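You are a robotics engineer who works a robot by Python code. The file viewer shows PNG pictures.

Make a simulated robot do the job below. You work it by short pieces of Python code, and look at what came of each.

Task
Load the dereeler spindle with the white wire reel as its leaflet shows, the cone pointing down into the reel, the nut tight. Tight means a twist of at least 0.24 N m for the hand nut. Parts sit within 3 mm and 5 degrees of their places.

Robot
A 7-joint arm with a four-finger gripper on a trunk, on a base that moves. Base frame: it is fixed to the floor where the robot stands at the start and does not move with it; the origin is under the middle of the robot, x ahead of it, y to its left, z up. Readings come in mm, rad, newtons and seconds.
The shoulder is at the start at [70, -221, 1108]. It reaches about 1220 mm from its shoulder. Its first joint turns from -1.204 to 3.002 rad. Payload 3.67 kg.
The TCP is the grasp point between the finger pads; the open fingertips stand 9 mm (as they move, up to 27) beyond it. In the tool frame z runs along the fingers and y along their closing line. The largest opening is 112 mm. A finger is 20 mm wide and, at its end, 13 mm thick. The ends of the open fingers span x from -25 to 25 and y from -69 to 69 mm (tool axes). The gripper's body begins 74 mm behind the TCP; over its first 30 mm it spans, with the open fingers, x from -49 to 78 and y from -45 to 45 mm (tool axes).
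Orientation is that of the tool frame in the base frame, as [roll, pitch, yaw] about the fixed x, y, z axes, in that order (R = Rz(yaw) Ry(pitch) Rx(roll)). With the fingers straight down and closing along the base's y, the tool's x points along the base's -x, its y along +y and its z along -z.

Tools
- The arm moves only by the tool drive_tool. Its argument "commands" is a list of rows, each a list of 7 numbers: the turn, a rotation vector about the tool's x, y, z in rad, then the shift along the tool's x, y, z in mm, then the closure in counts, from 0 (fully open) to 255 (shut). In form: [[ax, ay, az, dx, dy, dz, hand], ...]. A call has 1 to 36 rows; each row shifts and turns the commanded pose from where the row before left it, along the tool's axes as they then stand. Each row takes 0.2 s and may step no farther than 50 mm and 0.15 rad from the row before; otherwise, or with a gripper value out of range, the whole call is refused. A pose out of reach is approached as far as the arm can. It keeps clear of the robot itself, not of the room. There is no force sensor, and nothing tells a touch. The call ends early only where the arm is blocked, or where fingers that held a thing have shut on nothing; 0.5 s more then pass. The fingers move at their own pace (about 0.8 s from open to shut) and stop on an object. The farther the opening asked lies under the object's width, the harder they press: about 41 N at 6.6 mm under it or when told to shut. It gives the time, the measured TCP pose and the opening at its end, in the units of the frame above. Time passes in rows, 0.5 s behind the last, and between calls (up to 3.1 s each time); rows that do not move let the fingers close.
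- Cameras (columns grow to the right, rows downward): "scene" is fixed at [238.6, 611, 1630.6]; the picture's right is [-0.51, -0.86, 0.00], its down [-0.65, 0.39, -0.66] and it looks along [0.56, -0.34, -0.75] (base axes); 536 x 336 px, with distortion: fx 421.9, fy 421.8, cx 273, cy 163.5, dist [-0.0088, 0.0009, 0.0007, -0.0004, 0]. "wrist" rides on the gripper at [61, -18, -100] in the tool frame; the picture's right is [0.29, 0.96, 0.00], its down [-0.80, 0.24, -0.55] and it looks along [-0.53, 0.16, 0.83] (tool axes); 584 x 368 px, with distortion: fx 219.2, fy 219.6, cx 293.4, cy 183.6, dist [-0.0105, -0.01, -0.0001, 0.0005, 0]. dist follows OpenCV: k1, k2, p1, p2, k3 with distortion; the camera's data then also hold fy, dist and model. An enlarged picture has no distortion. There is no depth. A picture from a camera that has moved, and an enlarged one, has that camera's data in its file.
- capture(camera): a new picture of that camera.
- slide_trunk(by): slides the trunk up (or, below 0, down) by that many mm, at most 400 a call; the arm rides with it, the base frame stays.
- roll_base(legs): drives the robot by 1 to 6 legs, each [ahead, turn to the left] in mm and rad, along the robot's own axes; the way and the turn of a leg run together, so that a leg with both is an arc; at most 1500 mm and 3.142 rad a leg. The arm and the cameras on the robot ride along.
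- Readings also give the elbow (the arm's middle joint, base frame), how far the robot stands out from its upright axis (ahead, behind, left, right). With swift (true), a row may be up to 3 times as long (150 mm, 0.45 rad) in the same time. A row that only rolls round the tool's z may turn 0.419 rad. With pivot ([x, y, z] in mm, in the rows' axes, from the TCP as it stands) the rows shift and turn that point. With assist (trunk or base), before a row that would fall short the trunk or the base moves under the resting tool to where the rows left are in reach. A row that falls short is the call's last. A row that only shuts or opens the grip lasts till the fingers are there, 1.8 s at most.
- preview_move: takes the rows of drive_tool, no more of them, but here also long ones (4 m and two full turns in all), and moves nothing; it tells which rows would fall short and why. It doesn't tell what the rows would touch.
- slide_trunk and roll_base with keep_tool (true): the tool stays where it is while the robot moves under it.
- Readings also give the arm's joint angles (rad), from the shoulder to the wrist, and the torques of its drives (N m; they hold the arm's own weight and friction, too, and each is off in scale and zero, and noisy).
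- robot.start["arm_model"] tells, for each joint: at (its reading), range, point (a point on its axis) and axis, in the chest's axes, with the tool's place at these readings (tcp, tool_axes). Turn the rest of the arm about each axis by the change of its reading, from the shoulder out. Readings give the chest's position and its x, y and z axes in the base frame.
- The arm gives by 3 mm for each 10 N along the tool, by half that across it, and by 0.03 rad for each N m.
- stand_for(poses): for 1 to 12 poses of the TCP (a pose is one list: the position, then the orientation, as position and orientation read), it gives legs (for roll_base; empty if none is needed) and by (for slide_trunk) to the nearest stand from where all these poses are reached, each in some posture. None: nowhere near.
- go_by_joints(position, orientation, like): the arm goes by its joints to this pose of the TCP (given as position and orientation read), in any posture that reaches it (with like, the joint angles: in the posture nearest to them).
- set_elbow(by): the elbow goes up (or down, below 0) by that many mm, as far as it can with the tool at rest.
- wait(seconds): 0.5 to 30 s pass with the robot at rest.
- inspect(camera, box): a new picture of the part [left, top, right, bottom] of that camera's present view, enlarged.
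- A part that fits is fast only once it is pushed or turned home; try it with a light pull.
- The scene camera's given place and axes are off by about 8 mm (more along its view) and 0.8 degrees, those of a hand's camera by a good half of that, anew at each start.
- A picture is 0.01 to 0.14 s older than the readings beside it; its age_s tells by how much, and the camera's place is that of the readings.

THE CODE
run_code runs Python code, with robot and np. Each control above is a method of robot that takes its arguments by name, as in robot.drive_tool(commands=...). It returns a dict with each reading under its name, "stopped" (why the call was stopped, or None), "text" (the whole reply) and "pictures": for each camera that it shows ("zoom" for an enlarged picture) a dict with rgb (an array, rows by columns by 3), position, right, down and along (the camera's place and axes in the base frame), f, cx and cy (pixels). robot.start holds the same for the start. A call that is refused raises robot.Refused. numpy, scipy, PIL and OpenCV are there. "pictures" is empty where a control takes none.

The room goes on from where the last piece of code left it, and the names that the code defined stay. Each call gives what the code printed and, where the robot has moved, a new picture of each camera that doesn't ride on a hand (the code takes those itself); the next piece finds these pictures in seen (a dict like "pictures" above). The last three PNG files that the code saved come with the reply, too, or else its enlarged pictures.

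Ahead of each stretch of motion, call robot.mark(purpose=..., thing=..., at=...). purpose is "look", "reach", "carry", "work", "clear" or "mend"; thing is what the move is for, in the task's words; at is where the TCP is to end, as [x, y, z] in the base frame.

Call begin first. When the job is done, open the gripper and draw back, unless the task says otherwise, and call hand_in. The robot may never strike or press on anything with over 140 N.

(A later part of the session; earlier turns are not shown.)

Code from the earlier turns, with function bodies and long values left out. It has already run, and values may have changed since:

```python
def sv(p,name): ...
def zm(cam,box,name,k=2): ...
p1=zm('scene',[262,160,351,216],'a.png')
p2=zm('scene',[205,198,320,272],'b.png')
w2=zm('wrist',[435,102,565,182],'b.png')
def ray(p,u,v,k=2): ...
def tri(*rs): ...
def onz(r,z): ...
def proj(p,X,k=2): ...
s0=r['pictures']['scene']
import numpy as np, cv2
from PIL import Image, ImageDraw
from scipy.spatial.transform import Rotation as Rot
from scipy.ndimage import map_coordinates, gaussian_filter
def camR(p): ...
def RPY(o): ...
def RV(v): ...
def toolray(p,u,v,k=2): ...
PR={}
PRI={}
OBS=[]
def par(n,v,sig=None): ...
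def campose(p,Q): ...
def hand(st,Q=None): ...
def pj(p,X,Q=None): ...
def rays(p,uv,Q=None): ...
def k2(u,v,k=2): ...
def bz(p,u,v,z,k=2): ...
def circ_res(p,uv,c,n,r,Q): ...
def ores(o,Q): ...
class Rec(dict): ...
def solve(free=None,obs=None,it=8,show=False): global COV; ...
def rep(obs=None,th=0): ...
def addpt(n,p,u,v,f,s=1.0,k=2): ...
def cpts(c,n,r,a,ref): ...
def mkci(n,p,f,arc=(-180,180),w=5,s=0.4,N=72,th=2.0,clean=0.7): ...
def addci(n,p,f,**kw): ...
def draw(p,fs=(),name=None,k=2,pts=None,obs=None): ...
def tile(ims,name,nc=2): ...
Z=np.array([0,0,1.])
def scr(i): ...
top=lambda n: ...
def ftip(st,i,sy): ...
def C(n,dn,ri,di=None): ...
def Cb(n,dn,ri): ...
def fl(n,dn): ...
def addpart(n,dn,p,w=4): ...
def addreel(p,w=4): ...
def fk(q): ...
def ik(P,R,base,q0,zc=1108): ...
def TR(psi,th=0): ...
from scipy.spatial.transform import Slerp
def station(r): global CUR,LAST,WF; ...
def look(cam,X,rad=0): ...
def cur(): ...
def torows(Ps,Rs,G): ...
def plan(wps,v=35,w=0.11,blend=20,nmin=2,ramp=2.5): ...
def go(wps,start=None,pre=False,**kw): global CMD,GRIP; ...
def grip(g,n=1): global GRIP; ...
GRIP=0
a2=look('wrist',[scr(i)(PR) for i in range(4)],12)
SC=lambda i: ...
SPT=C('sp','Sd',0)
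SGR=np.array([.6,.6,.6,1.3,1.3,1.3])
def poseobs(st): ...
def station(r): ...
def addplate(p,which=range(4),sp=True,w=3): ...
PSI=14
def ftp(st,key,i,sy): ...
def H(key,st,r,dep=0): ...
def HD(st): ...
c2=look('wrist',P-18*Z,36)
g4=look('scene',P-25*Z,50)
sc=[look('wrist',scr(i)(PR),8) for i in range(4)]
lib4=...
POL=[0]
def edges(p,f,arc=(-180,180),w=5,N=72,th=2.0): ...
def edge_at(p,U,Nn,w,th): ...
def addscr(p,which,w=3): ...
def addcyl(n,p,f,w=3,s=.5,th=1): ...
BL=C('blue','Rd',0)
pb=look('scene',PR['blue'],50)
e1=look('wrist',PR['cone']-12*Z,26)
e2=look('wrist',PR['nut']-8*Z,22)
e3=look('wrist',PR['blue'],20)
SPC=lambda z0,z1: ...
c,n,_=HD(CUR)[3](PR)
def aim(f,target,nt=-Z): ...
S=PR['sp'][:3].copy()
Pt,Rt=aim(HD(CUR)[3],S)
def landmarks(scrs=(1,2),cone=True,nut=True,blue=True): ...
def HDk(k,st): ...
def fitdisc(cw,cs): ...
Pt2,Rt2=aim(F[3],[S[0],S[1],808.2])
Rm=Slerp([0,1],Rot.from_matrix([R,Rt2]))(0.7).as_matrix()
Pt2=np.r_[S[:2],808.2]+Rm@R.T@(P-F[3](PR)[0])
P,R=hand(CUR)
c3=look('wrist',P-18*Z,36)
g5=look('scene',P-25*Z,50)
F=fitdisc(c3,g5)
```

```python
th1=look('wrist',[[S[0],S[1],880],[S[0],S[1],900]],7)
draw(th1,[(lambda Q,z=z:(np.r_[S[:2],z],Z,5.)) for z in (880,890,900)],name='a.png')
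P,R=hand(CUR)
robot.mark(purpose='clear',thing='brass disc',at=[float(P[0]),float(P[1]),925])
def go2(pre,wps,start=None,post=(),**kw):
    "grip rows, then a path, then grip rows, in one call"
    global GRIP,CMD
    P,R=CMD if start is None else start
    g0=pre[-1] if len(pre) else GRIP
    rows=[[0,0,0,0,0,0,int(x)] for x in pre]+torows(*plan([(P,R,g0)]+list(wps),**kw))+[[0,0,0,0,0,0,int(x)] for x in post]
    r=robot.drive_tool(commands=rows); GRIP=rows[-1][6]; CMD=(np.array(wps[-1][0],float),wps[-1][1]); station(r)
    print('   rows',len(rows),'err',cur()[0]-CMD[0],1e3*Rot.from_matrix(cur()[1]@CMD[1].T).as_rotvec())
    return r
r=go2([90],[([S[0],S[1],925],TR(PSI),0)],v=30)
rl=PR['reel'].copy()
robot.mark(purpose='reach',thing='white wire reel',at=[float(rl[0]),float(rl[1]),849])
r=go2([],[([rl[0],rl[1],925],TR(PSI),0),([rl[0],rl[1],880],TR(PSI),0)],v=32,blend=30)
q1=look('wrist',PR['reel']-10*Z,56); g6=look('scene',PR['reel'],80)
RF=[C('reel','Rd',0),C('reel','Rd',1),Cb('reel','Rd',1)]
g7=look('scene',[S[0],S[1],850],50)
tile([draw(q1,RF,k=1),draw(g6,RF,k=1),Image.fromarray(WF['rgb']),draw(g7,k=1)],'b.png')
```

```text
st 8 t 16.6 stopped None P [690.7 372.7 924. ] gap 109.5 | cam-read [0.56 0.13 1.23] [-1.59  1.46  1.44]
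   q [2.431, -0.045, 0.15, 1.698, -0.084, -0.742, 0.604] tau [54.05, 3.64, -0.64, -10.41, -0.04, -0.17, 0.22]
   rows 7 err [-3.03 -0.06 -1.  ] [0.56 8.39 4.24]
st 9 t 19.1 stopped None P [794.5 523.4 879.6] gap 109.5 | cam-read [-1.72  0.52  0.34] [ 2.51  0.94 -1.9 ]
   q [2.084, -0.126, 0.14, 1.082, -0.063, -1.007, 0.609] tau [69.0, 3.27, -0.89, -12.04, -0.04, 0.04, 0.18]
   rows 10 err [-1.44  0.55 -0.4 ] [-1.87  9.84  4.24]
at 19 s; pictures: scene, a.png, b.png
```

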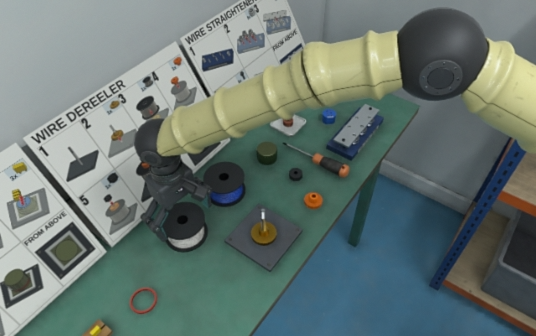

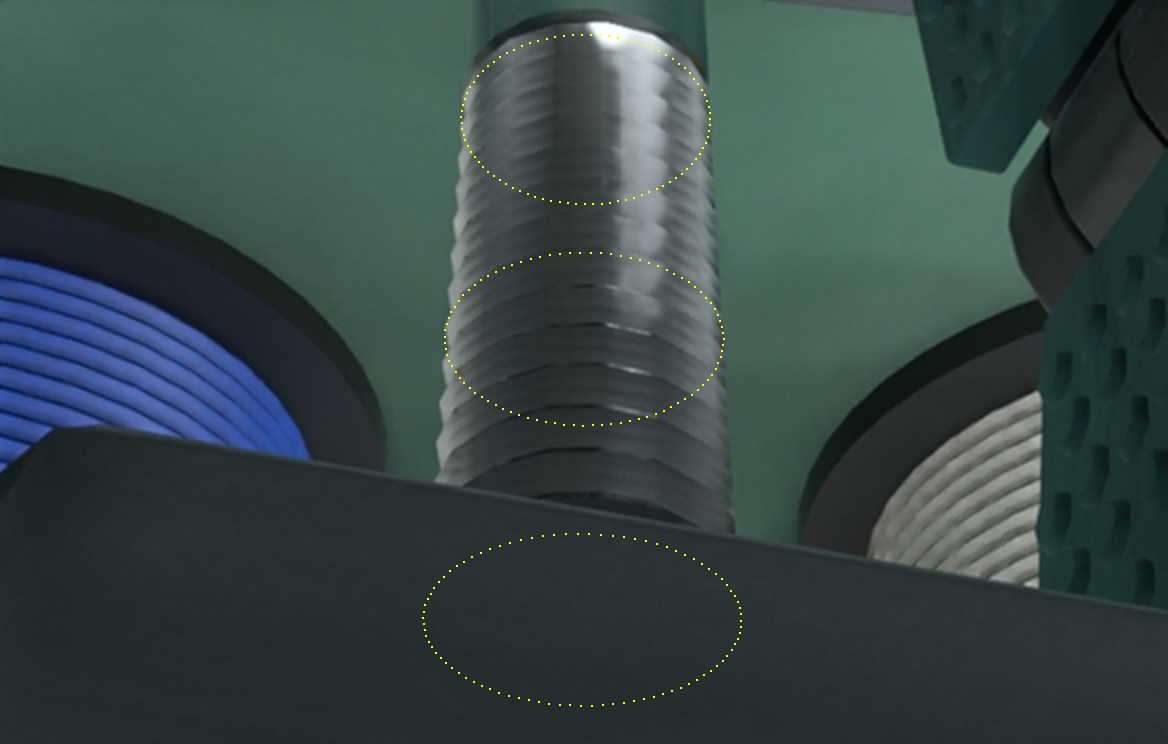

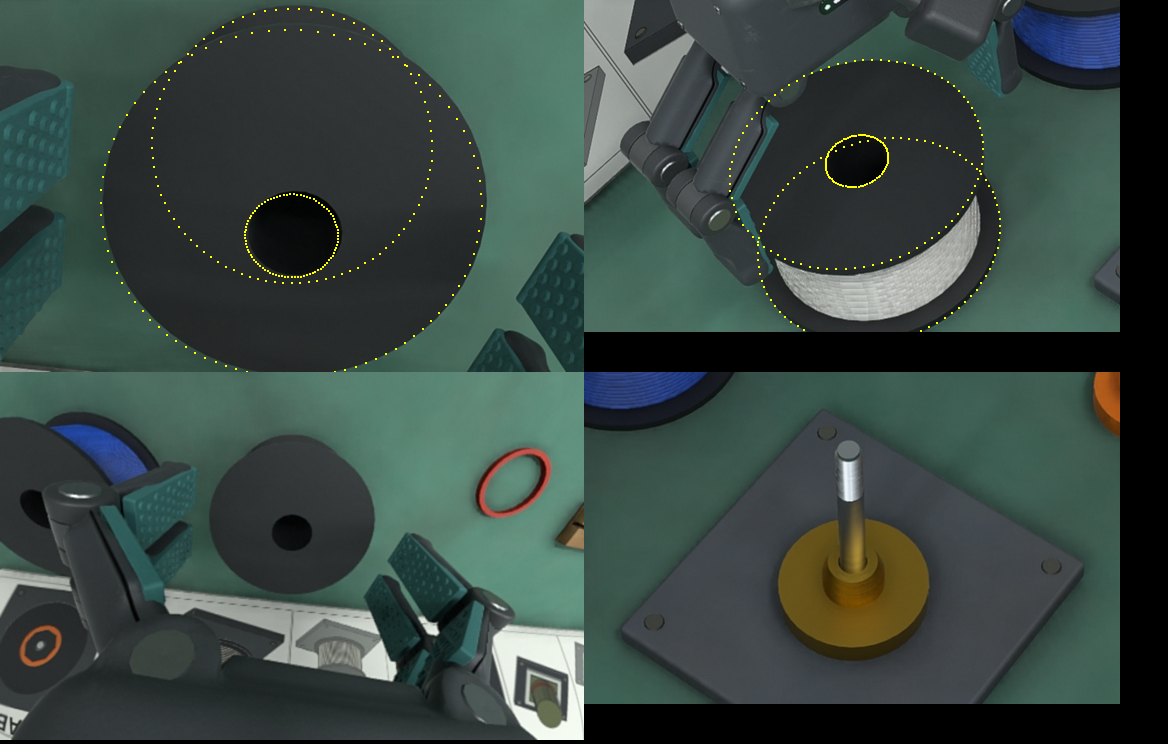

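```python
solve(free=['s8','s9'])
for w in (4,2):
    addci('reel_hole',q1,RF[0],w=w); addci('reel_fl',q1,RF[1],w=w,arc=(60,300)); addci('reel_bot',q1,RF[2],w=w,arc=(-35,35)); solve(free=['s9'])
P,R=hand(CUR); print(P,PR['reel'],1e3*Rot.from_matrix(R@TR(PSI).T).as_rotvec())
# disc on the spindle
par('disc2',[S[0],S[1],832.6])
F2=fl('disc2','Dd'); addci('d2fl',g7,F2[2],w=3,th=1); addci('d2top',g7,F2[1],w=3,th=1,arc=(-120,120)); OBS.append(dict(k='x',n='d2z',s=.1,f=lambda Q:Q['disc2'][2]-Q['tab'][0]-34)); solve(free=['disc2'],show=True)
Rc=RV([0,.008,.003])@TR(PSI)
r=go2([],[([rl[0]-.5,rl[1],848],TR(PSI),0)],start=(P,Rc),post=[60],v=16)
P,R=hand(CUR); q2=look('wrist',PR['reel'],54); g6=look('scene',PR['reel']-15*Z,80)
tile([draw(q2,RF,k=1),draw(g6,RF,k=1)],'b.png')
```

```text
[794.15 523.82 879.67] [795.94 522.85 854.58] [-0.04 10.58  3.73]
disc2 [692.96 373.2  832.59] +- [0.09 0.06 0.1 ]
st 10 t 20.9 stopped None P [795.5 522.3 848.4] gap 97.8 | cam-read [-0.74  0.23  0.64] [-2.01 -0.43 -3.06]
   q [2.053, -0.131, 0.129, 1.089, -0.063, -0.958, 0.618] tau [66.94, 3.84, -2.16, -12.35, -0.2, -0.08, 0.26]
   rows 6 err [ 0.06 -0.55  0.4 ] [ 6.15 -1.56 -0.75]
at 21 s; pictures: scene, b.png
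```

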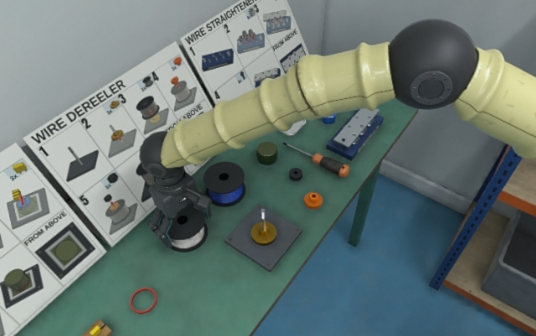

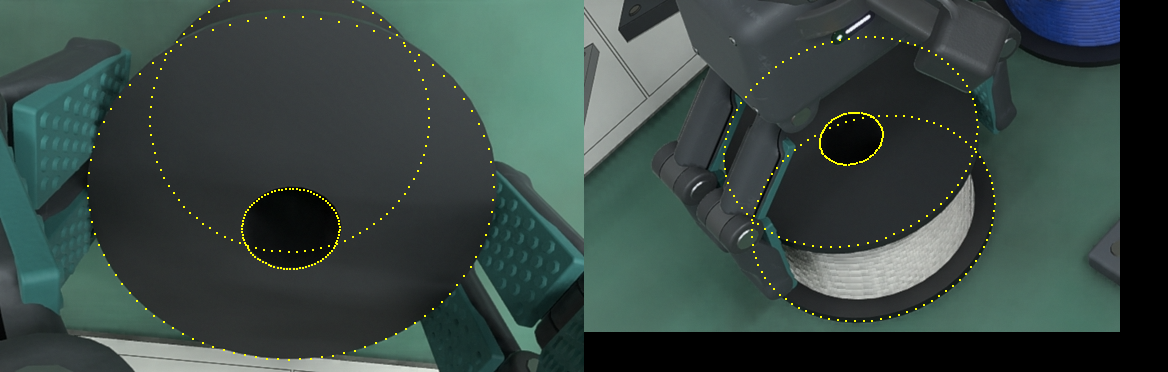

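```python
D2=PR['disc2'].copy()
robot.mark(purpose='carry',thing='white wire reel onto the dereeler spindle',at=[float(D2[0]),float(D2[1]),868])
r=go2([],[([rl[0]-4,rl[1]-5,930],TR(PSI),60),([rl[0]-30,rl[1]-45,978],TR(PSI),60),([D2[0]-.5,D2[1],978],TR(PSI),60),([D2[0]-.5,D2[1],962],TR(PSI),60)],v=25,blend=25)
def HR(k,st): return [H(k,st,12.41),H(k,st,49.96),H(k,st,49.96,56)]
par('hR',[0,0,-6,0,0],[3,3,3,50,50])
L=landmarks(blue=False,nut=True,scrs=(1,2))
def fitreel(k0='hR'):
    P,R=hand(CUR); cw=look('wrist',P+5*Z,58); cs=look('scene',P-20*Z,80)
    k='hR%d'%CUR; par(k,PR[k0],[3,3,3,50,50]); F=HR(k,CUR)
    for w in (6,2):
        addci('hR0',cw,F[0],w=w); addci('hR1',cw,F[1],w=w,arc=(40,320))
        addci('hR0',cs,F[0],w=w,arc=(-40,180)); addci('hR1',cs,F[1],w=w,arc=(80,170)); addci('hR2',cs,F[2],w=w,arc=(-60,80))
        solve(free=[k,'s%d'%CUR])
    c,n,_=F[2](PR); print(PR[k],COV[k],'\nreel bottom',c,n*1e3,'off',c-D2)
    tile([draw(cw,F,k=1),draw(cs,F,k=1),Image.fromarray(WF['rgb']),draw(L[1],k=1)],'a.png'); return F
F=fitreel(); rep([o for o in OBS if o.get('p',{}).get('st')==CUR],th=.5)
```

```text
st 11 t 24.3 stopped None P [693.3 373.5 961.5] gap 97.8 | cam-read [-1.3  -0.75 -0.09] [-6.1  -1.59 -2.91]
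   q [2.48, -0.044, 0.154, 1.695, -0.082, -0.787, 0.613] tau [58.57, 4.28, -0.96, -12.3, -0.11, -0.01, 0.12]
   rows 15 err [ 0.84  0.3  -0.5 ] [ 5.91 -0.59 -1.75]
[-0.41 -0.15 -5.94  2.93  5.6 ] [0.07 0.05 0.09 2.04 2.15] 
reel bottom [692.73 373.07 911.86] [    0.46    -1.73 -1000.  ] off [-0.23 -0.13 79.27]
scr1 wrist 11 34 rms 0.91 mean 0.33
scr2 wrist 11 34 rms 0.84 mean 0.35
cone_hole wrist 11 72 rms 0.53 mean 0.25
cone_fl wrist 11 70 rms 0.63 mean 0.20
nut_hole wrist 11 7 rms 2.32 mean -1.36
at 24 s; pictures: scene, a.png
```

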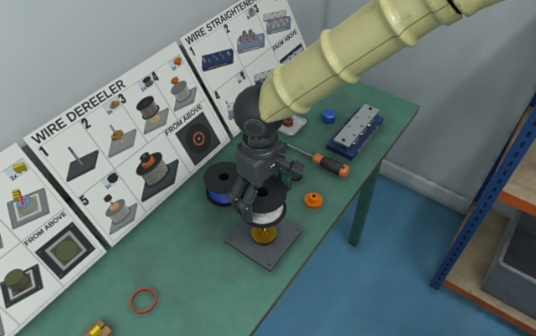

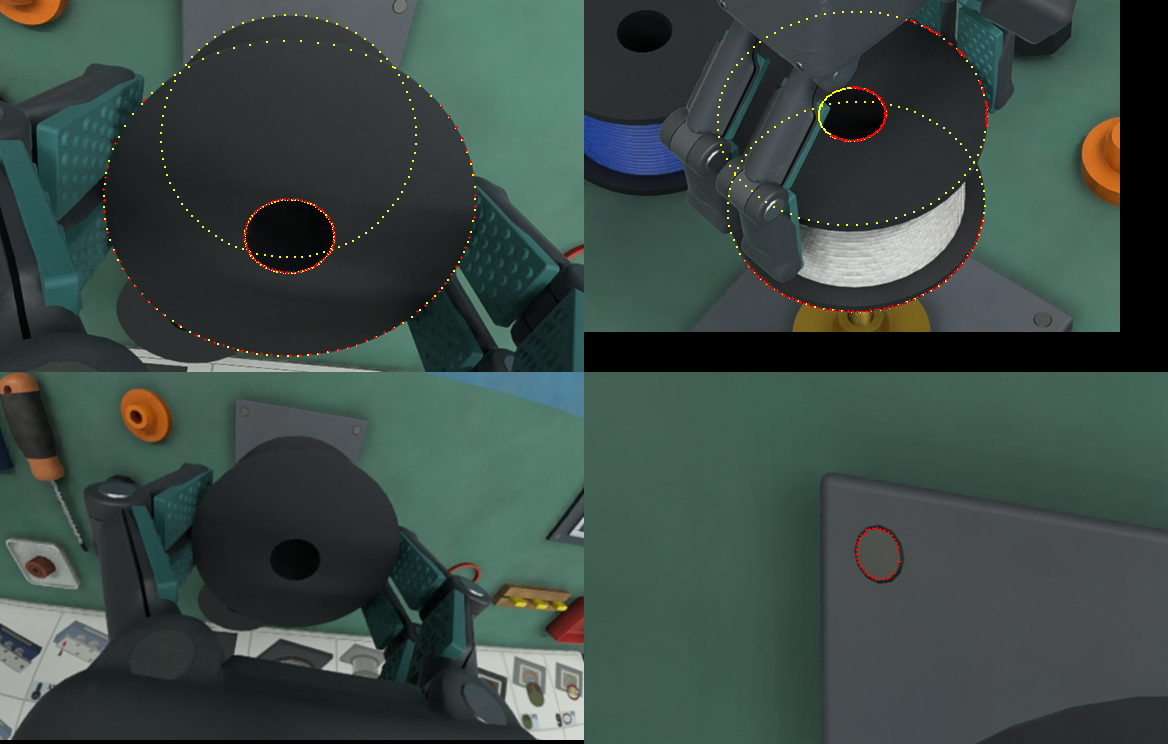

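```python
OBS[:]=[o for o in OBS if not(o['n']=='nut_hole' and o['p']['st']==11)]
r=go2([],[(CMD[0]+[0.4,0,-93.8],CMD[1],60)],v=14,ramp=4)
L=landmarks(blue=False,nut=False,scrs=(1,2))
F=fitreel('hR11'); rep([o for o in OBS if o.get('p',{}).get('st')==CUR],th=.5)
```

```text
st 12 t 26.9 stopped None P [692.9 373.8 868.5] gap 97.8 | cam-read [ 0.02 -1.1   0.86] [-4.35 -2.13 -1.98]
   q [2.356, -0.063, 0.134, 1.703, -0.082, -0.649, 0.611] tau [59.96, 3.88, -0.99, -11.17, -0.04, 0.0, 0.08]
   rows 11 err [0.04 0.6  0.3 ] [ 6.15 -1.56 -1.75]
[ -0.47  -0.04  -5.56  21.82 -18.59] [0.07 0.05 0.09 2.12 2.14] 
reel bottom [695.4  372.22 818.44] [  25.69  -11.43 -999.6 ] off [  2.44  -0.97 -14.15]
scr1 wrist 12 34 rms 1.00 mean 0.61
scr2 wrist 12 36 rms 0.70 mean 0.64
hR1 wrist 12 36 rms 1.45 mean -0.22
hR1 scene 12 36 rms 0.97 mean -0.52
hR2 scene 12 30 rms 1.37 mean -1.04
at 27 s; pictures: scene, a.png
```

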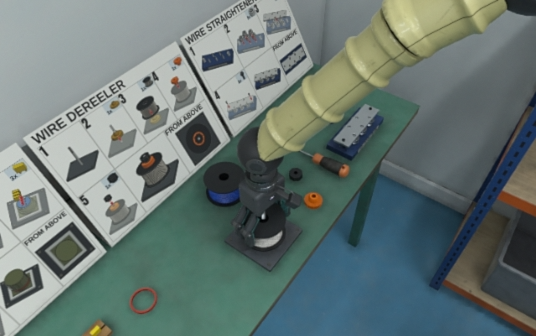

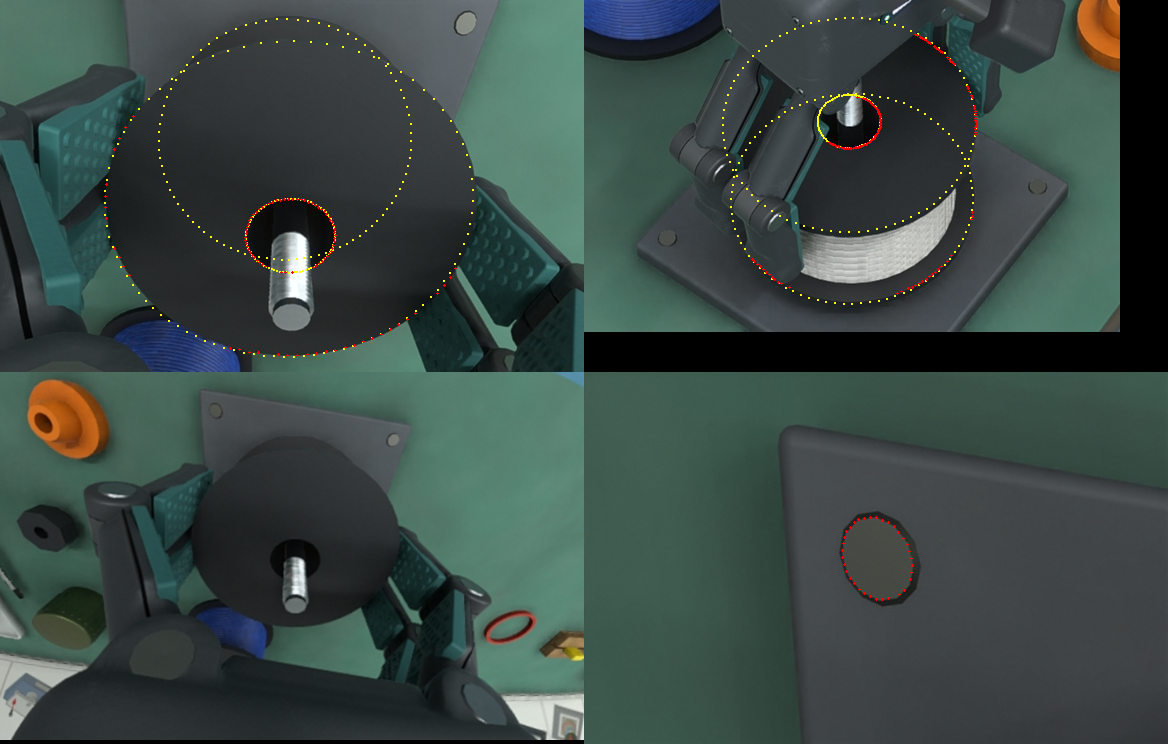

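```python
OBS[:]=[o for o in OBS if not(o['n'] in('hR1','hR2') and o['p']['st']==12)]
t1=look('wrist',S-8*Z,10)
POL[0]=-1; addci('sptop',t1,SPT,w=6,N=48,s=1.0,th=1,clean=1.2); POL[0]=0
solve(); print(PR['sp'],PR['Sd'],PR['cone'],PR['nut'],PR['tab'],PR['c_wrist'])
draw(t1,[SPT],name='a.png')
U=np.array([np.cos(.401),np.sin(.401),0]); T=np.cross(Z,U); TZ=PR['tab'][0]; CN=np.r_[PR['cone'][:2],TZ]
ge=look('scene',CN-60*U,60); draw(ge,pts=np.array([CN-a*U+b*T for a in(60,70,80,90) for b in(-30,0,30)]),name='b.png')
for uv in [(1072,450),(913,663)]: print('edge',(bz(p1,*uv,TZ)-CN)@U)
def ext(g): return 27-60+np.sqrt(3600-(g/2-13.2)**2)
def gpts(g):
    e=ext(g); pts=[]
    for sy in(-1,1):
        for x in np.linspace(-25,25,6):
            for y in(g/2,g/2+13):
                for z in np.linspace(e-40,e,5): pts.append([x,sy*y,z])
        for x in(-28,28):
            for z in(e-42,e-62): pts.append([x,sy*(g/2+24),z]); pts.append([x,sy*(g/2+2),z])
    nf=len(pts)
    for x in np.linspace(-49,78,14):
        for y in(-45,0,45):
            for z in(-74,-100,-130): pts.append([x,y,z])
    for a in np.linspace(0,6.28,12):
        for z in(-170,-221,-270): pts.append([60*np.cos(a),60*np.sin(a),z])
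    return np.array(pts),nf
def clear(pl):
    S=PR['sp']; cyl=[('spin',S[:2],5,904.5),('reel',S[:2],50,874.6),('blue',PR['blue'][:2],50,855),('nut',PR['nut'][:2],18,819),('sd',np.array([745,100]),18,830),('green',np.array([900,240]),30,840)]
    for P,R,G in zip(*pl):
        q,nf=gpts(112-.44*G); X=P+q@R.T
        du=np.maximum(0,-EDGE-(X-CN)@U); dz=X[:,2]-TZ; d=np.where(du>0,np.hypot(du,np.maximum(dz,0)),dz)
        o=[(np.hypot(np.maximum(0,np.linalg.norm(X[:,:2]-c,axis=1)-r),np.maximum(0,X[:,2]-h)).min(),n) for n,c,r,h in cyl]
        print(P.round(),'tab fing %.1f body %.1f'%(d[:nf].min(),d[nf:].min()),'%.0f %s'%min(o))
EDGE=80
PS2=23.0; R1=TR(PS2,78)
PG1=CN+8.5*U+2.2*Z-R1@np.array([25,0,26.4]); print(PG1)
PRE1=PG1-R1[:,2]*40+10*Z
st=(np.r_[CMD[0][:2],932],CMD[1])
pl=plan([(*st,0),(np.r_[PRE1[:2],932]+35*T,TR(20,35),60),(PRE1,R1,95)],blend=35,w=.12); clear(pl)
pl0=plan([(*CMD,0),(*st,0)])
print(robot.preview_move(commands=torows(*pl0)+torows(*pl))['text'])
R2=TR(PS2,90); PG2=CN-15*U+8.5*U+22*Z-R2@np.array([14,0,26.4])
print(robot.preview_move(commands=torows([CMD[0],PRE1,PG2-25*U],[CMD[1],R1,R2],[60]*3))['text'])
for P,R in[(PRE1,R1),(PG1,R1),(PG2-25*U,R2)]: print(ik(P,R,np.array([0,0,.65]),np.array(LAST['joint angles'])))
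```

```text
[693.53 372.8  904.6  811.  ] [3.99 3.43 4.9 ] [717.01 218.62 822.56] [805.05 213.06 818.52] [798.62] [-1.84 -0.84  5.33  6.95  2.08 -7.99]
edge -72.07265433395635
edge -72.15486732173828
[705.85 213.87 830.76]
[693. 373. 932.] tab fing 124.3 body 207.4 49 reel
[691. 368. 932.] tab fing 123.2 body 205.5 48 reel
[687. 351. 932.] tab fing 119.8 body 199.6 35 spin
[680. 324. 932.] tab fing 114.8 body 189.4 19 spin
[673. 297. 932.] tab fing 110.5 body 180.2 23 spin
[666. 270. 932.] tab fing 107.0 body 173.0 42 reel
[660. 245. 931.] tab fing 103.0 body 166.6 53 reel
[658. 229. 924.] tab fing 94.2 body 153.7 58 reel
[660. 223. 912.] tab fing 80.8 body 133.6 57 reel
[662. 218. 899.] tab fing 67.2 body 113.1 55 reel
[664. 213. 886.] tab fing 54.3 body 94.0 57 reel
[666. 208. 873.] tab fing 41.9 body 77.5 60 reel
[668. 203. 860.] tab fing 30.2 body 64.6 59 sd
[669. 200. 852.] tab fing 23.5 body 58.2 56 sd
[670. 199. 849.] tab fing 21.3 body 56.4 55 sd
every row is in reach
would fall short: row 1, 2 (row 1: joint 5, 7 at its end (1 is at the shoulder); short by 7.0 mm and 0.052 rad; another posture of the arm reaches the last pose; with assist the robot looks for a place from which the rows are in reach)
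(array([ 2.16, -0.35, -0.1 ,  2.4 ,  0.39,  1.47,  0.37]), np.float64(0.012116186991824169), array([ 423.2 ,  264.26, 1350.15]))
(array([ 2.12, -0.35, -0.15,  2.31,  0.37,  1.42,  0.37]), np.float64(0.01143515097870662), array([ 432.68,  269.43, 1331.54]))
(array([ 2.01, -0.35, -0.11,  2.35,  0.52,  1.76,  0.39]), np.float64(0.012331047817996965), array([ 448.37,  283.14, 1283.59]))
at 27 s; pictures: scene, a.png, b.png
```

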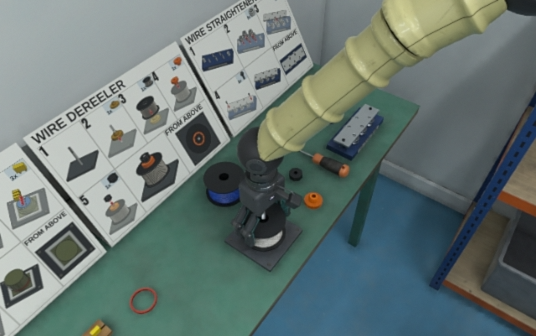

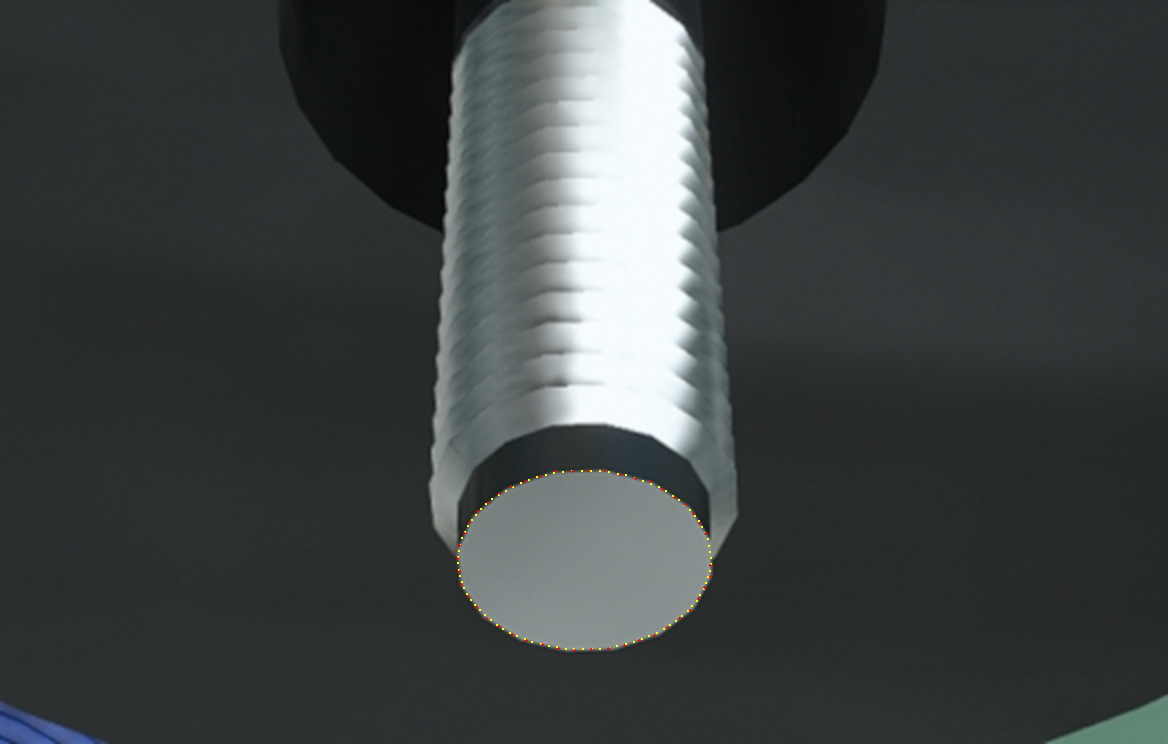

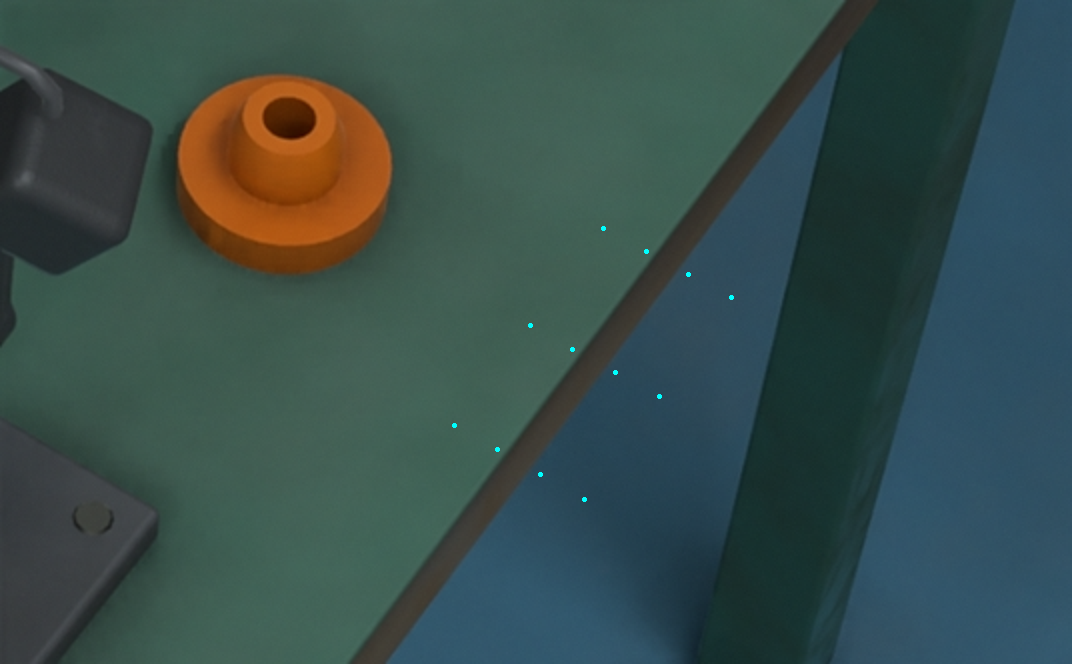

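```python
EDGE=72
BASE=np.array([0.9,-1,.65])
def sim(pl,q):
    B=RV([0,0,BASE[2]]); q=np.array(q,float); out=[]
    Ps,Rs=pl[0],pl[1]
    for i in range(1,len(Ps)):
        sl=Slerp([0,1],Rot.from_matrix([Rs[i-1],Rs[i]]))
        for a in np.linspace(0,1,5)[1:]:
            Pc=B.T@(Ps[i-1]*(1-a)+Ps[i]*a-np.r_[BASE[:2],1107.8]); Rc=B.T@sl(a).as_matrix()
            for _ in range(3):
                p,r,pt,ax=fk(q); J=np.r_[np.cross(ax,p-pt).T/1e3,ax.T]; e=np.r_[(Pc-p)/1e3,Rot.from_matrix(Rc@r.T).as_rotvec()]
                q+=J.T@np.linalg.solve(J@J.T+1e-6*np.eye(6),e)
        out.append(q.copy())
    return np.array(out)
def probe(rows):
    n=36-len(rows); out=[]
    for sg in(1,-1):
        out.append(robot.preview_move(commands=rows+[[0,0,sg*4.0/n,0,0,0,rows[-1][6]]]*n)['text'][:150])
    print(len(rows),'step',4/n,out)
for ps in(23,30,34,38):
    U2=np.array([np.cos(np.radians(ps)),np.sin(np.radians(ps)),0]); R1=TR(ps,78)
    PG1=CN+8.5*U2+2.2*Z-R1@np.array([25,0,26.4]); PRE1=PG1-R1[:,2]*40+8*Z
    pl=plan([(*st,0),(np.r_[PRE1[:2],932]+25*T+10*U,TR(ps,25),60),(PRE1,R1,95)],blend=30,w=.12)
    Q=sim(pl,sim(pl0,LAST['joint angles'])[-1]); print(ps,Q[:,4],Q[-1])
    probe(torows([CMD[0],st[0]],[CMD[1],st[1]],[0,0])+torows(*pl))
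```

```text
23 [-0.09 -0.11 -0.15 -0.18 -0.21 -0.22 -0.19 -0.13 -0.05  0.04  0.14  0.25
  0.35  0.42  0.44] [ 2.11 -0.58 -0.24  2.4   0.44  1.37  0.6 ]
16 step 0.2 ['every row is in reach', "would fall short: row 34, 35, 36 (row 34: the arm would meet the robot's body; short by 0.0 mm and 0.244 rad; another posture of the arm reaches the l"]
30 [-0.09 -0.12 -0.16 -0.21 -0.26 -0.29 -0.27 -0.21 -0.14 -0.07  0.01  0.09
  0.17  0.22  0.23] [ 2.12 -0.36 -0.19  2.41  0.23  1.54  0.42]
16 step 0.2 ['every row is in reach', "would fall short: row 34, 35, 36 (row 34: the arm would meet the robot's body; short by 0.0 mm and 0.192 rad; another posture of the arm reaches the l"]
34 [-0.09 -0.12 -0.17 -0.23 -0.28 -0.32 -0.31 -0.27 -0.2  -0.14 -0.07 -0.01
  0.05  0.08  0.09] [ 2.13 -0.23 -0.18  2.42  0.09  1.6   0.3 ]
16 step 0.2 ['every row is in reach', "would fall short: row 34, 35, 36 (row 34: the arm would meet the robot's body; short by 0.0 mm and 0.175 rad; another posture of the arm reaches the l"]
38 [-0.09 -0.12 -0.17 -0.23 -0.28 -0.34 -0.37 -0.35 -0.3  -0.25 -0.2  -0.15
 -0.11 -0.07 -0.06 -0.05] [ 2.14 -0.11 -0.16  2.41 -0.05  1.63  0.18]
17 step 0.21052631578947367 ['every row is in reach', "would fall short: row 34, 35, 36 (row 34: the arm would meet the robot's body; short by 0.0 mm and 0.157 rad; another posture of the arm reaches the l"]
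at 27 s; pictures: scene
```

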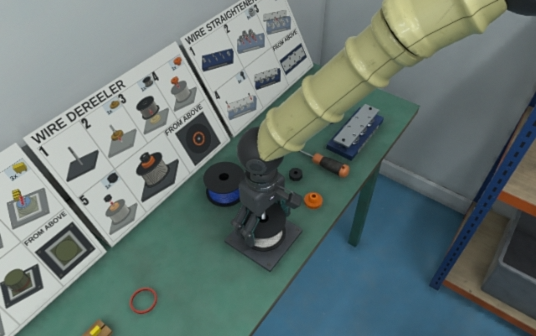

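```python
PS2=35.; U2=np.array([np.cos(np.radians(PS2)),np.sin(np.radians(PS2)),0]); T2=np.cross(Z,U2); R1=TR(PS2,78)
PG1=CN+8.5*U2+2.2*Z-R1@np.array([25,0,26.4]); PRE1=PG1-R1[:,2]*25+9*Z
robot.mark(purpose='clear',thing='white wire reel',at=[float(x) for x in st[0]])
r=go2([0],[(st[0],st[1],0)],v=30)
robot.mark(purpose='reach',thing='cone',at=[float(x) for x in PG1])
r=go2([],[(np.r_[PRE1[:2],932]+25*T,TR(PS2,28),60),(PRE1,R1,105)],blend=30,w=.12)
P,R=hand(CUR)
u1=look('wrist',[CN+12*Z+a*T2 for a in(-36,36)],12); g8=look('scene',CN-35*U2+10*Z,80)
CF=fl('cone','Cd')
ft=lambda g:np.array([P+R@np.array([x,sy*g/2,ext(g)]) for x in(25,5,-5,-25) for sy in(-1,1)])
draw(u1,CF,name='a.png',pts=ft(LAST['finger_gap'])); draw(g8,CF,name='b.png',pts=ft(LAST['finger_gap'])); draw(WF,name='c.png');
```

```text
st 13 t 28.8 stopped None P [692.2 373.4 932.3] gap 111.7 | cam-read [-0.93 -0.99  0.29] [-2.41  0.28 -1.6 ]
   q [2.445, -0.056, 0.143, 1.703, -0.072, -0.738, 0.604] tau [53.41, 3.92, -1.02, -10.53, 0.0, -0.13, 0.09]
   rows 6 err [-0.66  0.2   0.3 ] [ 6.15 -1.56 -1.75]
st 14 t 32.0 stopped None P [688.5 196.5 845.7] gap 65.6 | cam-read [-1.06  0.73 -0.05] [3.24 1.3  0.39]
   q [2.14, -0.162, -0.154, 2.384, 0.045, 1.587, 0.229] tau [47.6, 2.43, -5.79, -0.71, 0.55, 1.83, 0.03]
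   rows 15 err [ 1.45 -1.13  0.74] [-1.69 -3.21 -4.53]
at 32 s; pictures: scene, a.png, b.png, c.png
```

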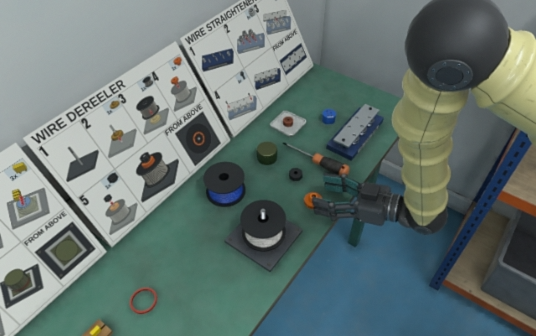

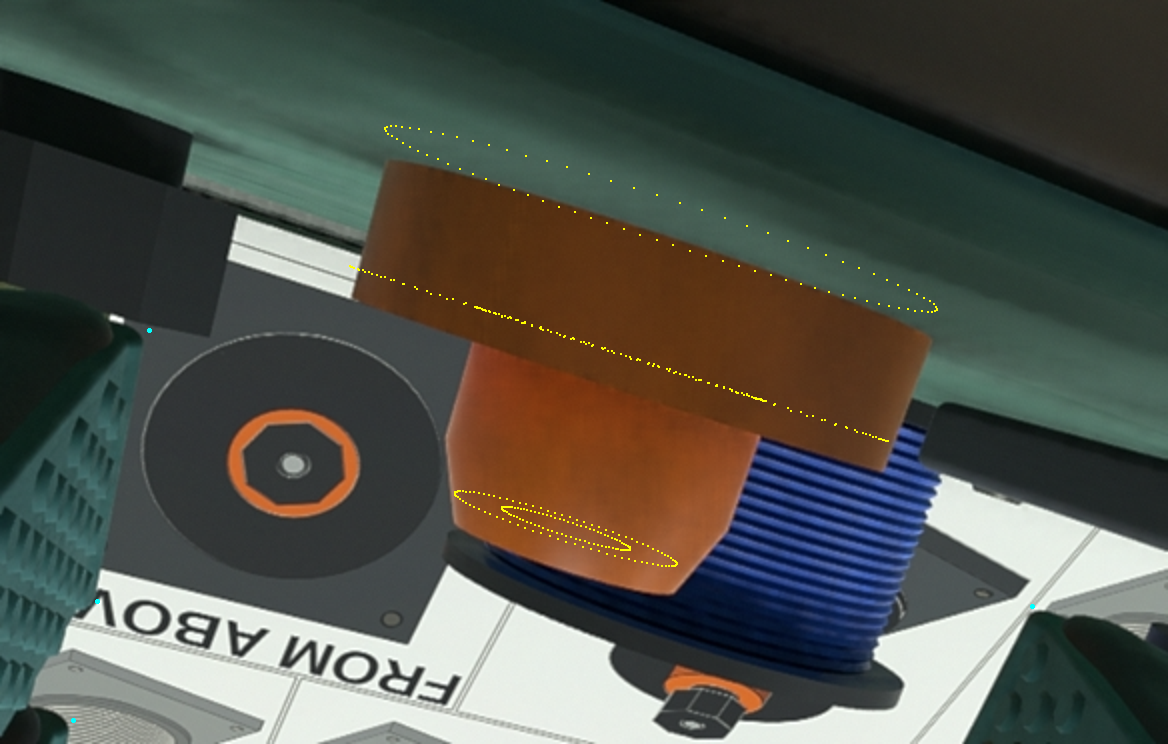

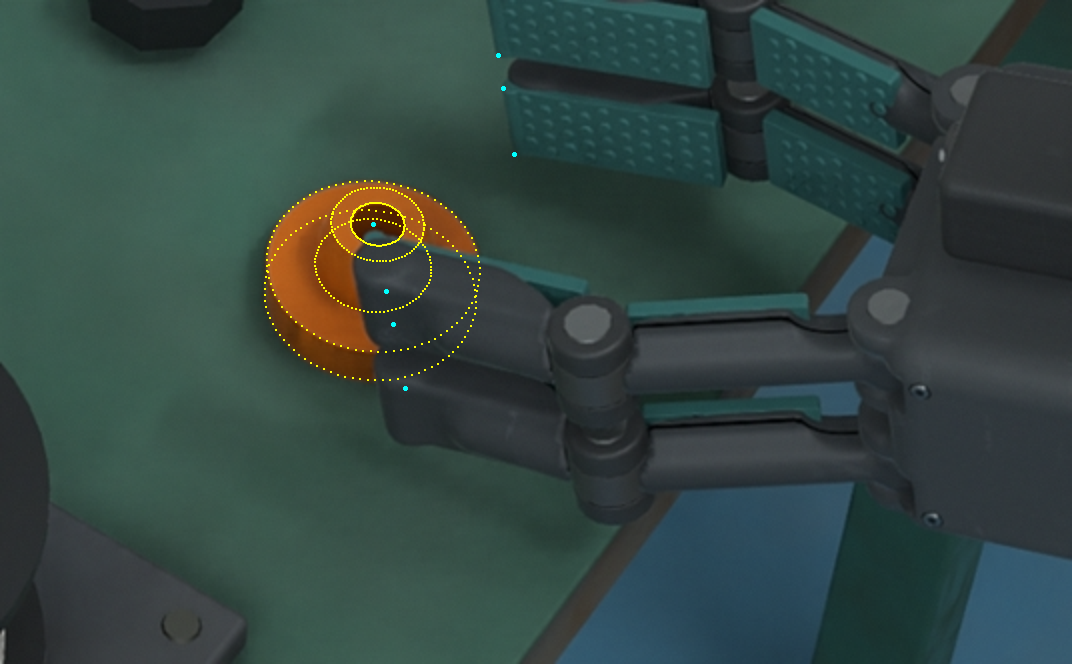

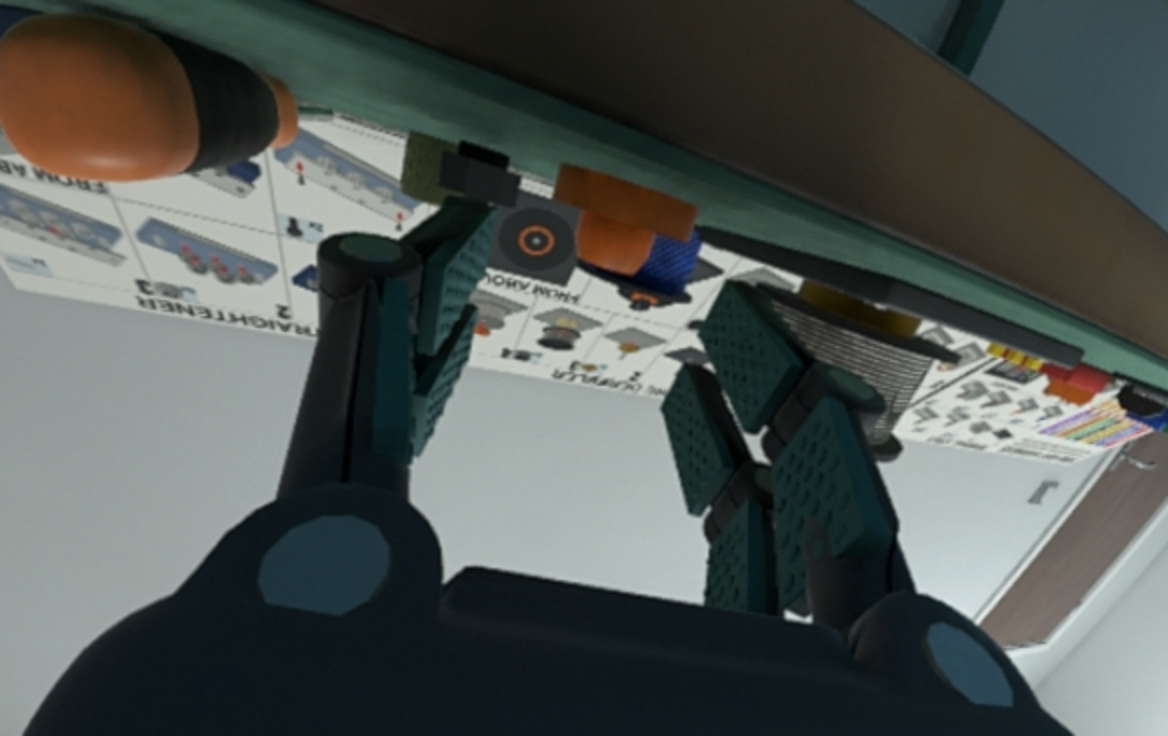

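```python
def tang(p,f,sg):
    def ff(Q):
        c,n,r=f(Q); t,_=campose(p,Q); v=t-c; v=v-n*(v@n); d=np.linalg.norm(v); v/=d
        return c+r*(v*r/d+sg*np.cross(n,v)*np.sqrt(1-(r/d)**2))
    return ff
print(pj(u1,tang(u1,CF[4],1)(PR))*2)
for f,a,b in[(CF[4],(387,159),(932,341)),(CF[2],(353,298),(884,471)),(CF[1],(454,524),(676,594))]:
    addpt('ctan',u1,*a,tang(u1,f,1)); addpt('ctan',u1,*b,tang(u1,f,-1))
PRI['fing']=(np.array([25,5,56,9.]),np.array([.7,.7,.7,3]))
par('F66',[32.8,23,0],[2,9,.3])
addpt('ft',u1,142,335,ftp(CUR,'F66',0,-1),s=2); addpt('ft',u1,1032,611,ftp(CUR,'F66',0,1),s=2)
addpt('ft',g8,513,155,ftp(CUR,'F66',0,-1),s=1.5); addpt('ft',g8,497,56,ftp(CUR,'F66',2,-1),s=1.5)
solve()
for k in('c_wrist','c_scene','fing','F78','F66','tab','cone','sp','nut','mnt'): print(k,PR[k],COV[k])
for o in OBS:
    if o['n'].startswith('read'): print(o['n'],ores(o,PR)*SGR)
rep([o for o in OBS if o.get('p',{}).get('st')==CUR])
n1=look('wrist',PR['nut']-10*Z,20); draw(n1,[(lambda Q,z=z,r=r:(Q['nut']-z*Z,Z,r)) for z,r in((0,17),(14,17),(20,11))],name='a.png')
n2=look('wrist',[S[0],S[1],825],65); draw(n2,name='b.png');
```

```text
[[384.53 128.11]]
c_wrist [-1.8  -0.26  3.59  7.05  2.13 -7.84] [0.16 0.27 0.31 0.71 0.74 0.78]
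c_scene [ -4.21   2.34 -16.65  13.96  -3.36   5.61] [0.67 0.6  0.52 0.55 0.7  0.54]
fing [24.92  5.01 56.67  7.8 ] [0.16 0.15 0.24 0.51]
F78 [39.63 20.24 -0.  ] [0.21 0.6  0.17]
F66 [33.33 22.9  -0.05] [0.23 0.51 0.19]
tab [800.45] [0.33]
cone [716.52 218.35 824.41] [0.21 0.2  0.33]
sp [693.04 372.52 906.44 811.  ] [   0.2     0.19    0.34 3162.28]
nut [804.54 212.8  820.36] [0.23 0.22 0.34]
mnt [-0.95 -0.21  0.32 -1.44  0.48 -1.1 ] [0.18 0.18 0.18 0.7  0.7  0.69]
read0 [-0.29 -0.38  0.43  1.53 -0.58  0.62]
read1 [-0.16  0.91 -0.3  -0.14  0.55 -0.72]
read2 [-0.1  -0.37 -0.45 -1.59 -0.13  1.9 ]
read3 [-0.05  0.23  0.01 -1.29 -1.45 -1.19]
read4 [-0.31 -0.02  0.12  0.87  1.01  1.94]
read5 [-0.37 -0.06  0.24  0.4   1.42 -1.49]
read6 [-0.05 -0.73 -0.25  0.69 -1.58  2.29]
read7 [ 0.4   0.39  0.21  0.58 -2.11  0.16]
read8 [ 0.47  0.05  0.28 -0.16  1.14  1.27]
read9 [-0.47  0.39  0.03  1.93  0.72 -0.42]
read10 [ 0.07  0.08  0.1  -0.37  0.18 -0.99]
read11 [-0.38 -0.42 -0.06 -3.2   0.05 -1.28]
read12 [ 0.46 -0.83  0.15 -2.08 -0.57 -1.03]
read13 [ 0.01 -0.3  -0.01 -0.57  0.54 -0.25]
read14 [-0.15  0.7  -0.22  1.18  0.94  1.24]
ctan wrist 14 2 rms 1.13 [0.12 1.59]
ctan wrist 14 2 rms 0.40 [0.47 0.32]
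ctan wrist 14 2 rms 0.30 [-0.41 -0.11]
ctan wrist 14 2 rms 0.20 [0.17 0.22]
ctan wrist 14 2 rms 1.25 [ 0.64 -1.65]
ctan wrist 14 2 rms 0.86 [-0.42 -1.14]
ft wrist 14 2 rms 0.63 [ 0.61 -0.64]
ft wrist 14 2 rms 0.15 [ 0.19 -0.11]
ft scene 14 2 rms 0.39 [ 0.34 -0.44]
ft scene 14 2 rms 0.18 [0.18 0.18]
at 32 s; pictures: a.png, b.png
```

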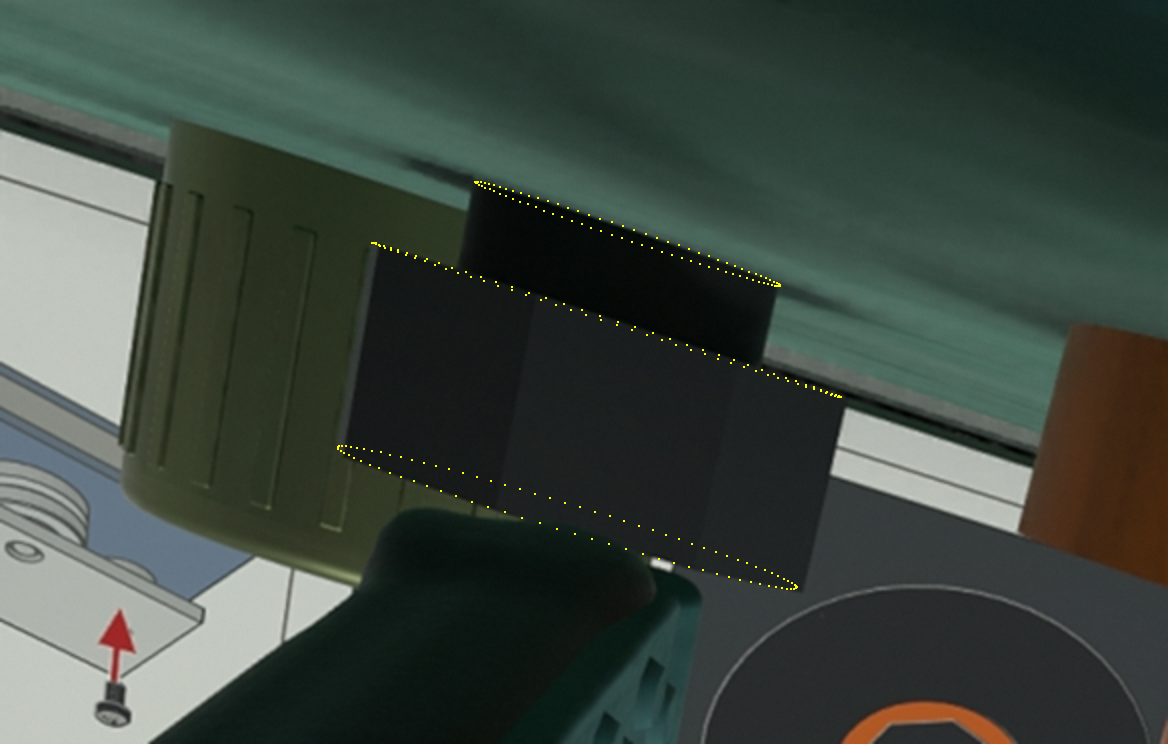

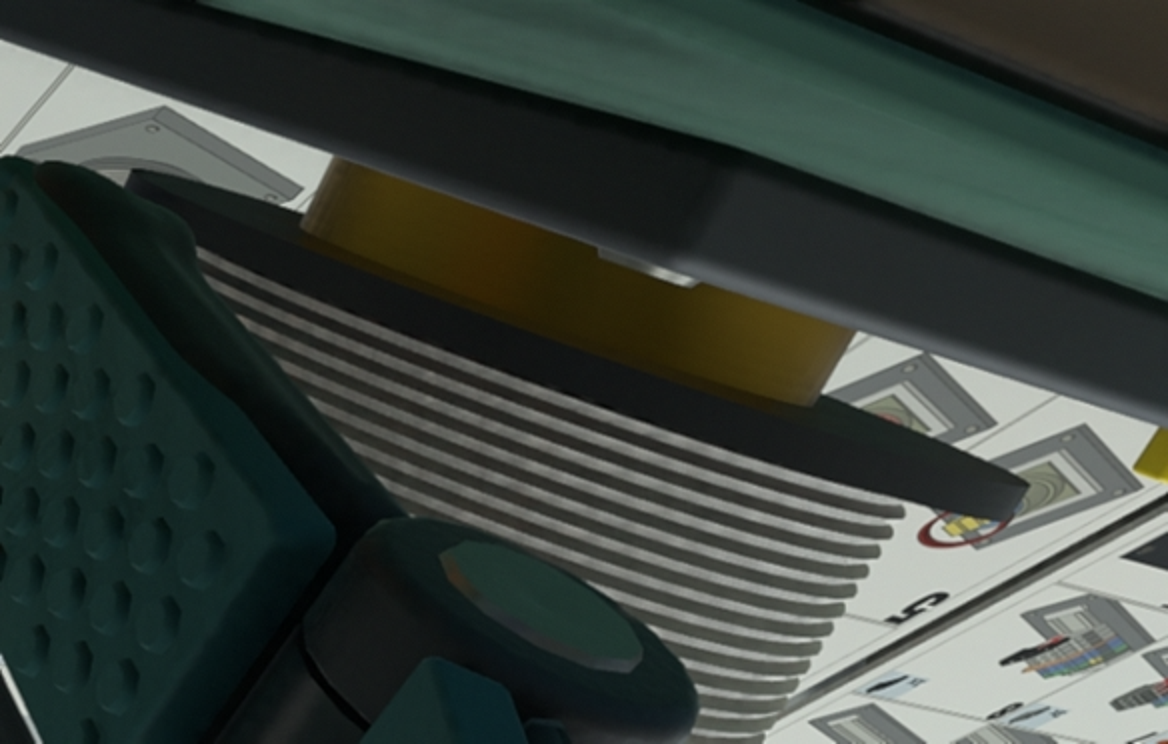

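```python
TZ=PR['tab'][0]; CN=np.r_[PR['cone'][:2],TZ]; S=PR['sp'][:3].copy()
PG1=CN+8.5*U2+2.3*Z-R1@np.array([25,0,26.4])
P,R=hand(CUR); print(P,CMD[0],1e3*Rot.from_matrix(R@R1.T).as_rotvec(),PG1)
stp=(0.3*CMD[0]+0.7*P,R1)
pl=plan([(*stp,105),(PG1,R1,125)],v=10); clear(pl)
r=go2([],[(PG1,R1,125)],start=stp,v=10)
solve(free=['s%d'%CUR]); P,R=hand(CUR)
g8=look('scene',CN-25*U2+10*Z,70)
draw(g8,CF,name='b.png',pts=ft(LAST['finger_gap'])); draw(WF,name='c.png'); print(ft(44)[:2]-CN,(P-CN)@T2)
```

```text
[688.35 197.2  845.48] [687.05 197.63 844.96] [-0.5  -2.27 -3.29] [706.58 211.4  832.69]
[688. 197. 845.] tab fing 15.5 body 35.9 39 sd
[689. 198. 845.] tab fing 14.8 body 34.6 39 sd
[692. 200. 843.] tab fing 12.6 body 30.4 39 sd
[697. 204. 839.] tab fing 9.0 body 23.4 40 sd
[702. 208. 835.] tab fing 5.5 body 16.5 42 sd
[706. 211. 833.] tab fing 3.3 body 12.5 43 nut
[707. 211. 833.] tab fing 2.6 body 11.2 41 nut
st 15 t 33.6 stopped None P [707.4 211.7 832.2] gap 58.9 | cam-read [-1.17 -0.06  0.85] [ 0.75 -0.89  0.19]
   q [2.117, -0.157, -0.154, 2.323, 0.047, 1.548, 0.225] tau [49.8, 1.56, -5.85, -0.68, 0.53, 1.66, 0.05]
   rows 6 err [ 0.82  0.3  -0.49] [-0.68 -2.49 -3.66]
[[ 20.23 -12.96   2.44]
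 [ -4.9   23.15   2.34]] -0.09395687132084135
at 34 s; pictures: scene, b.png, c.png
```

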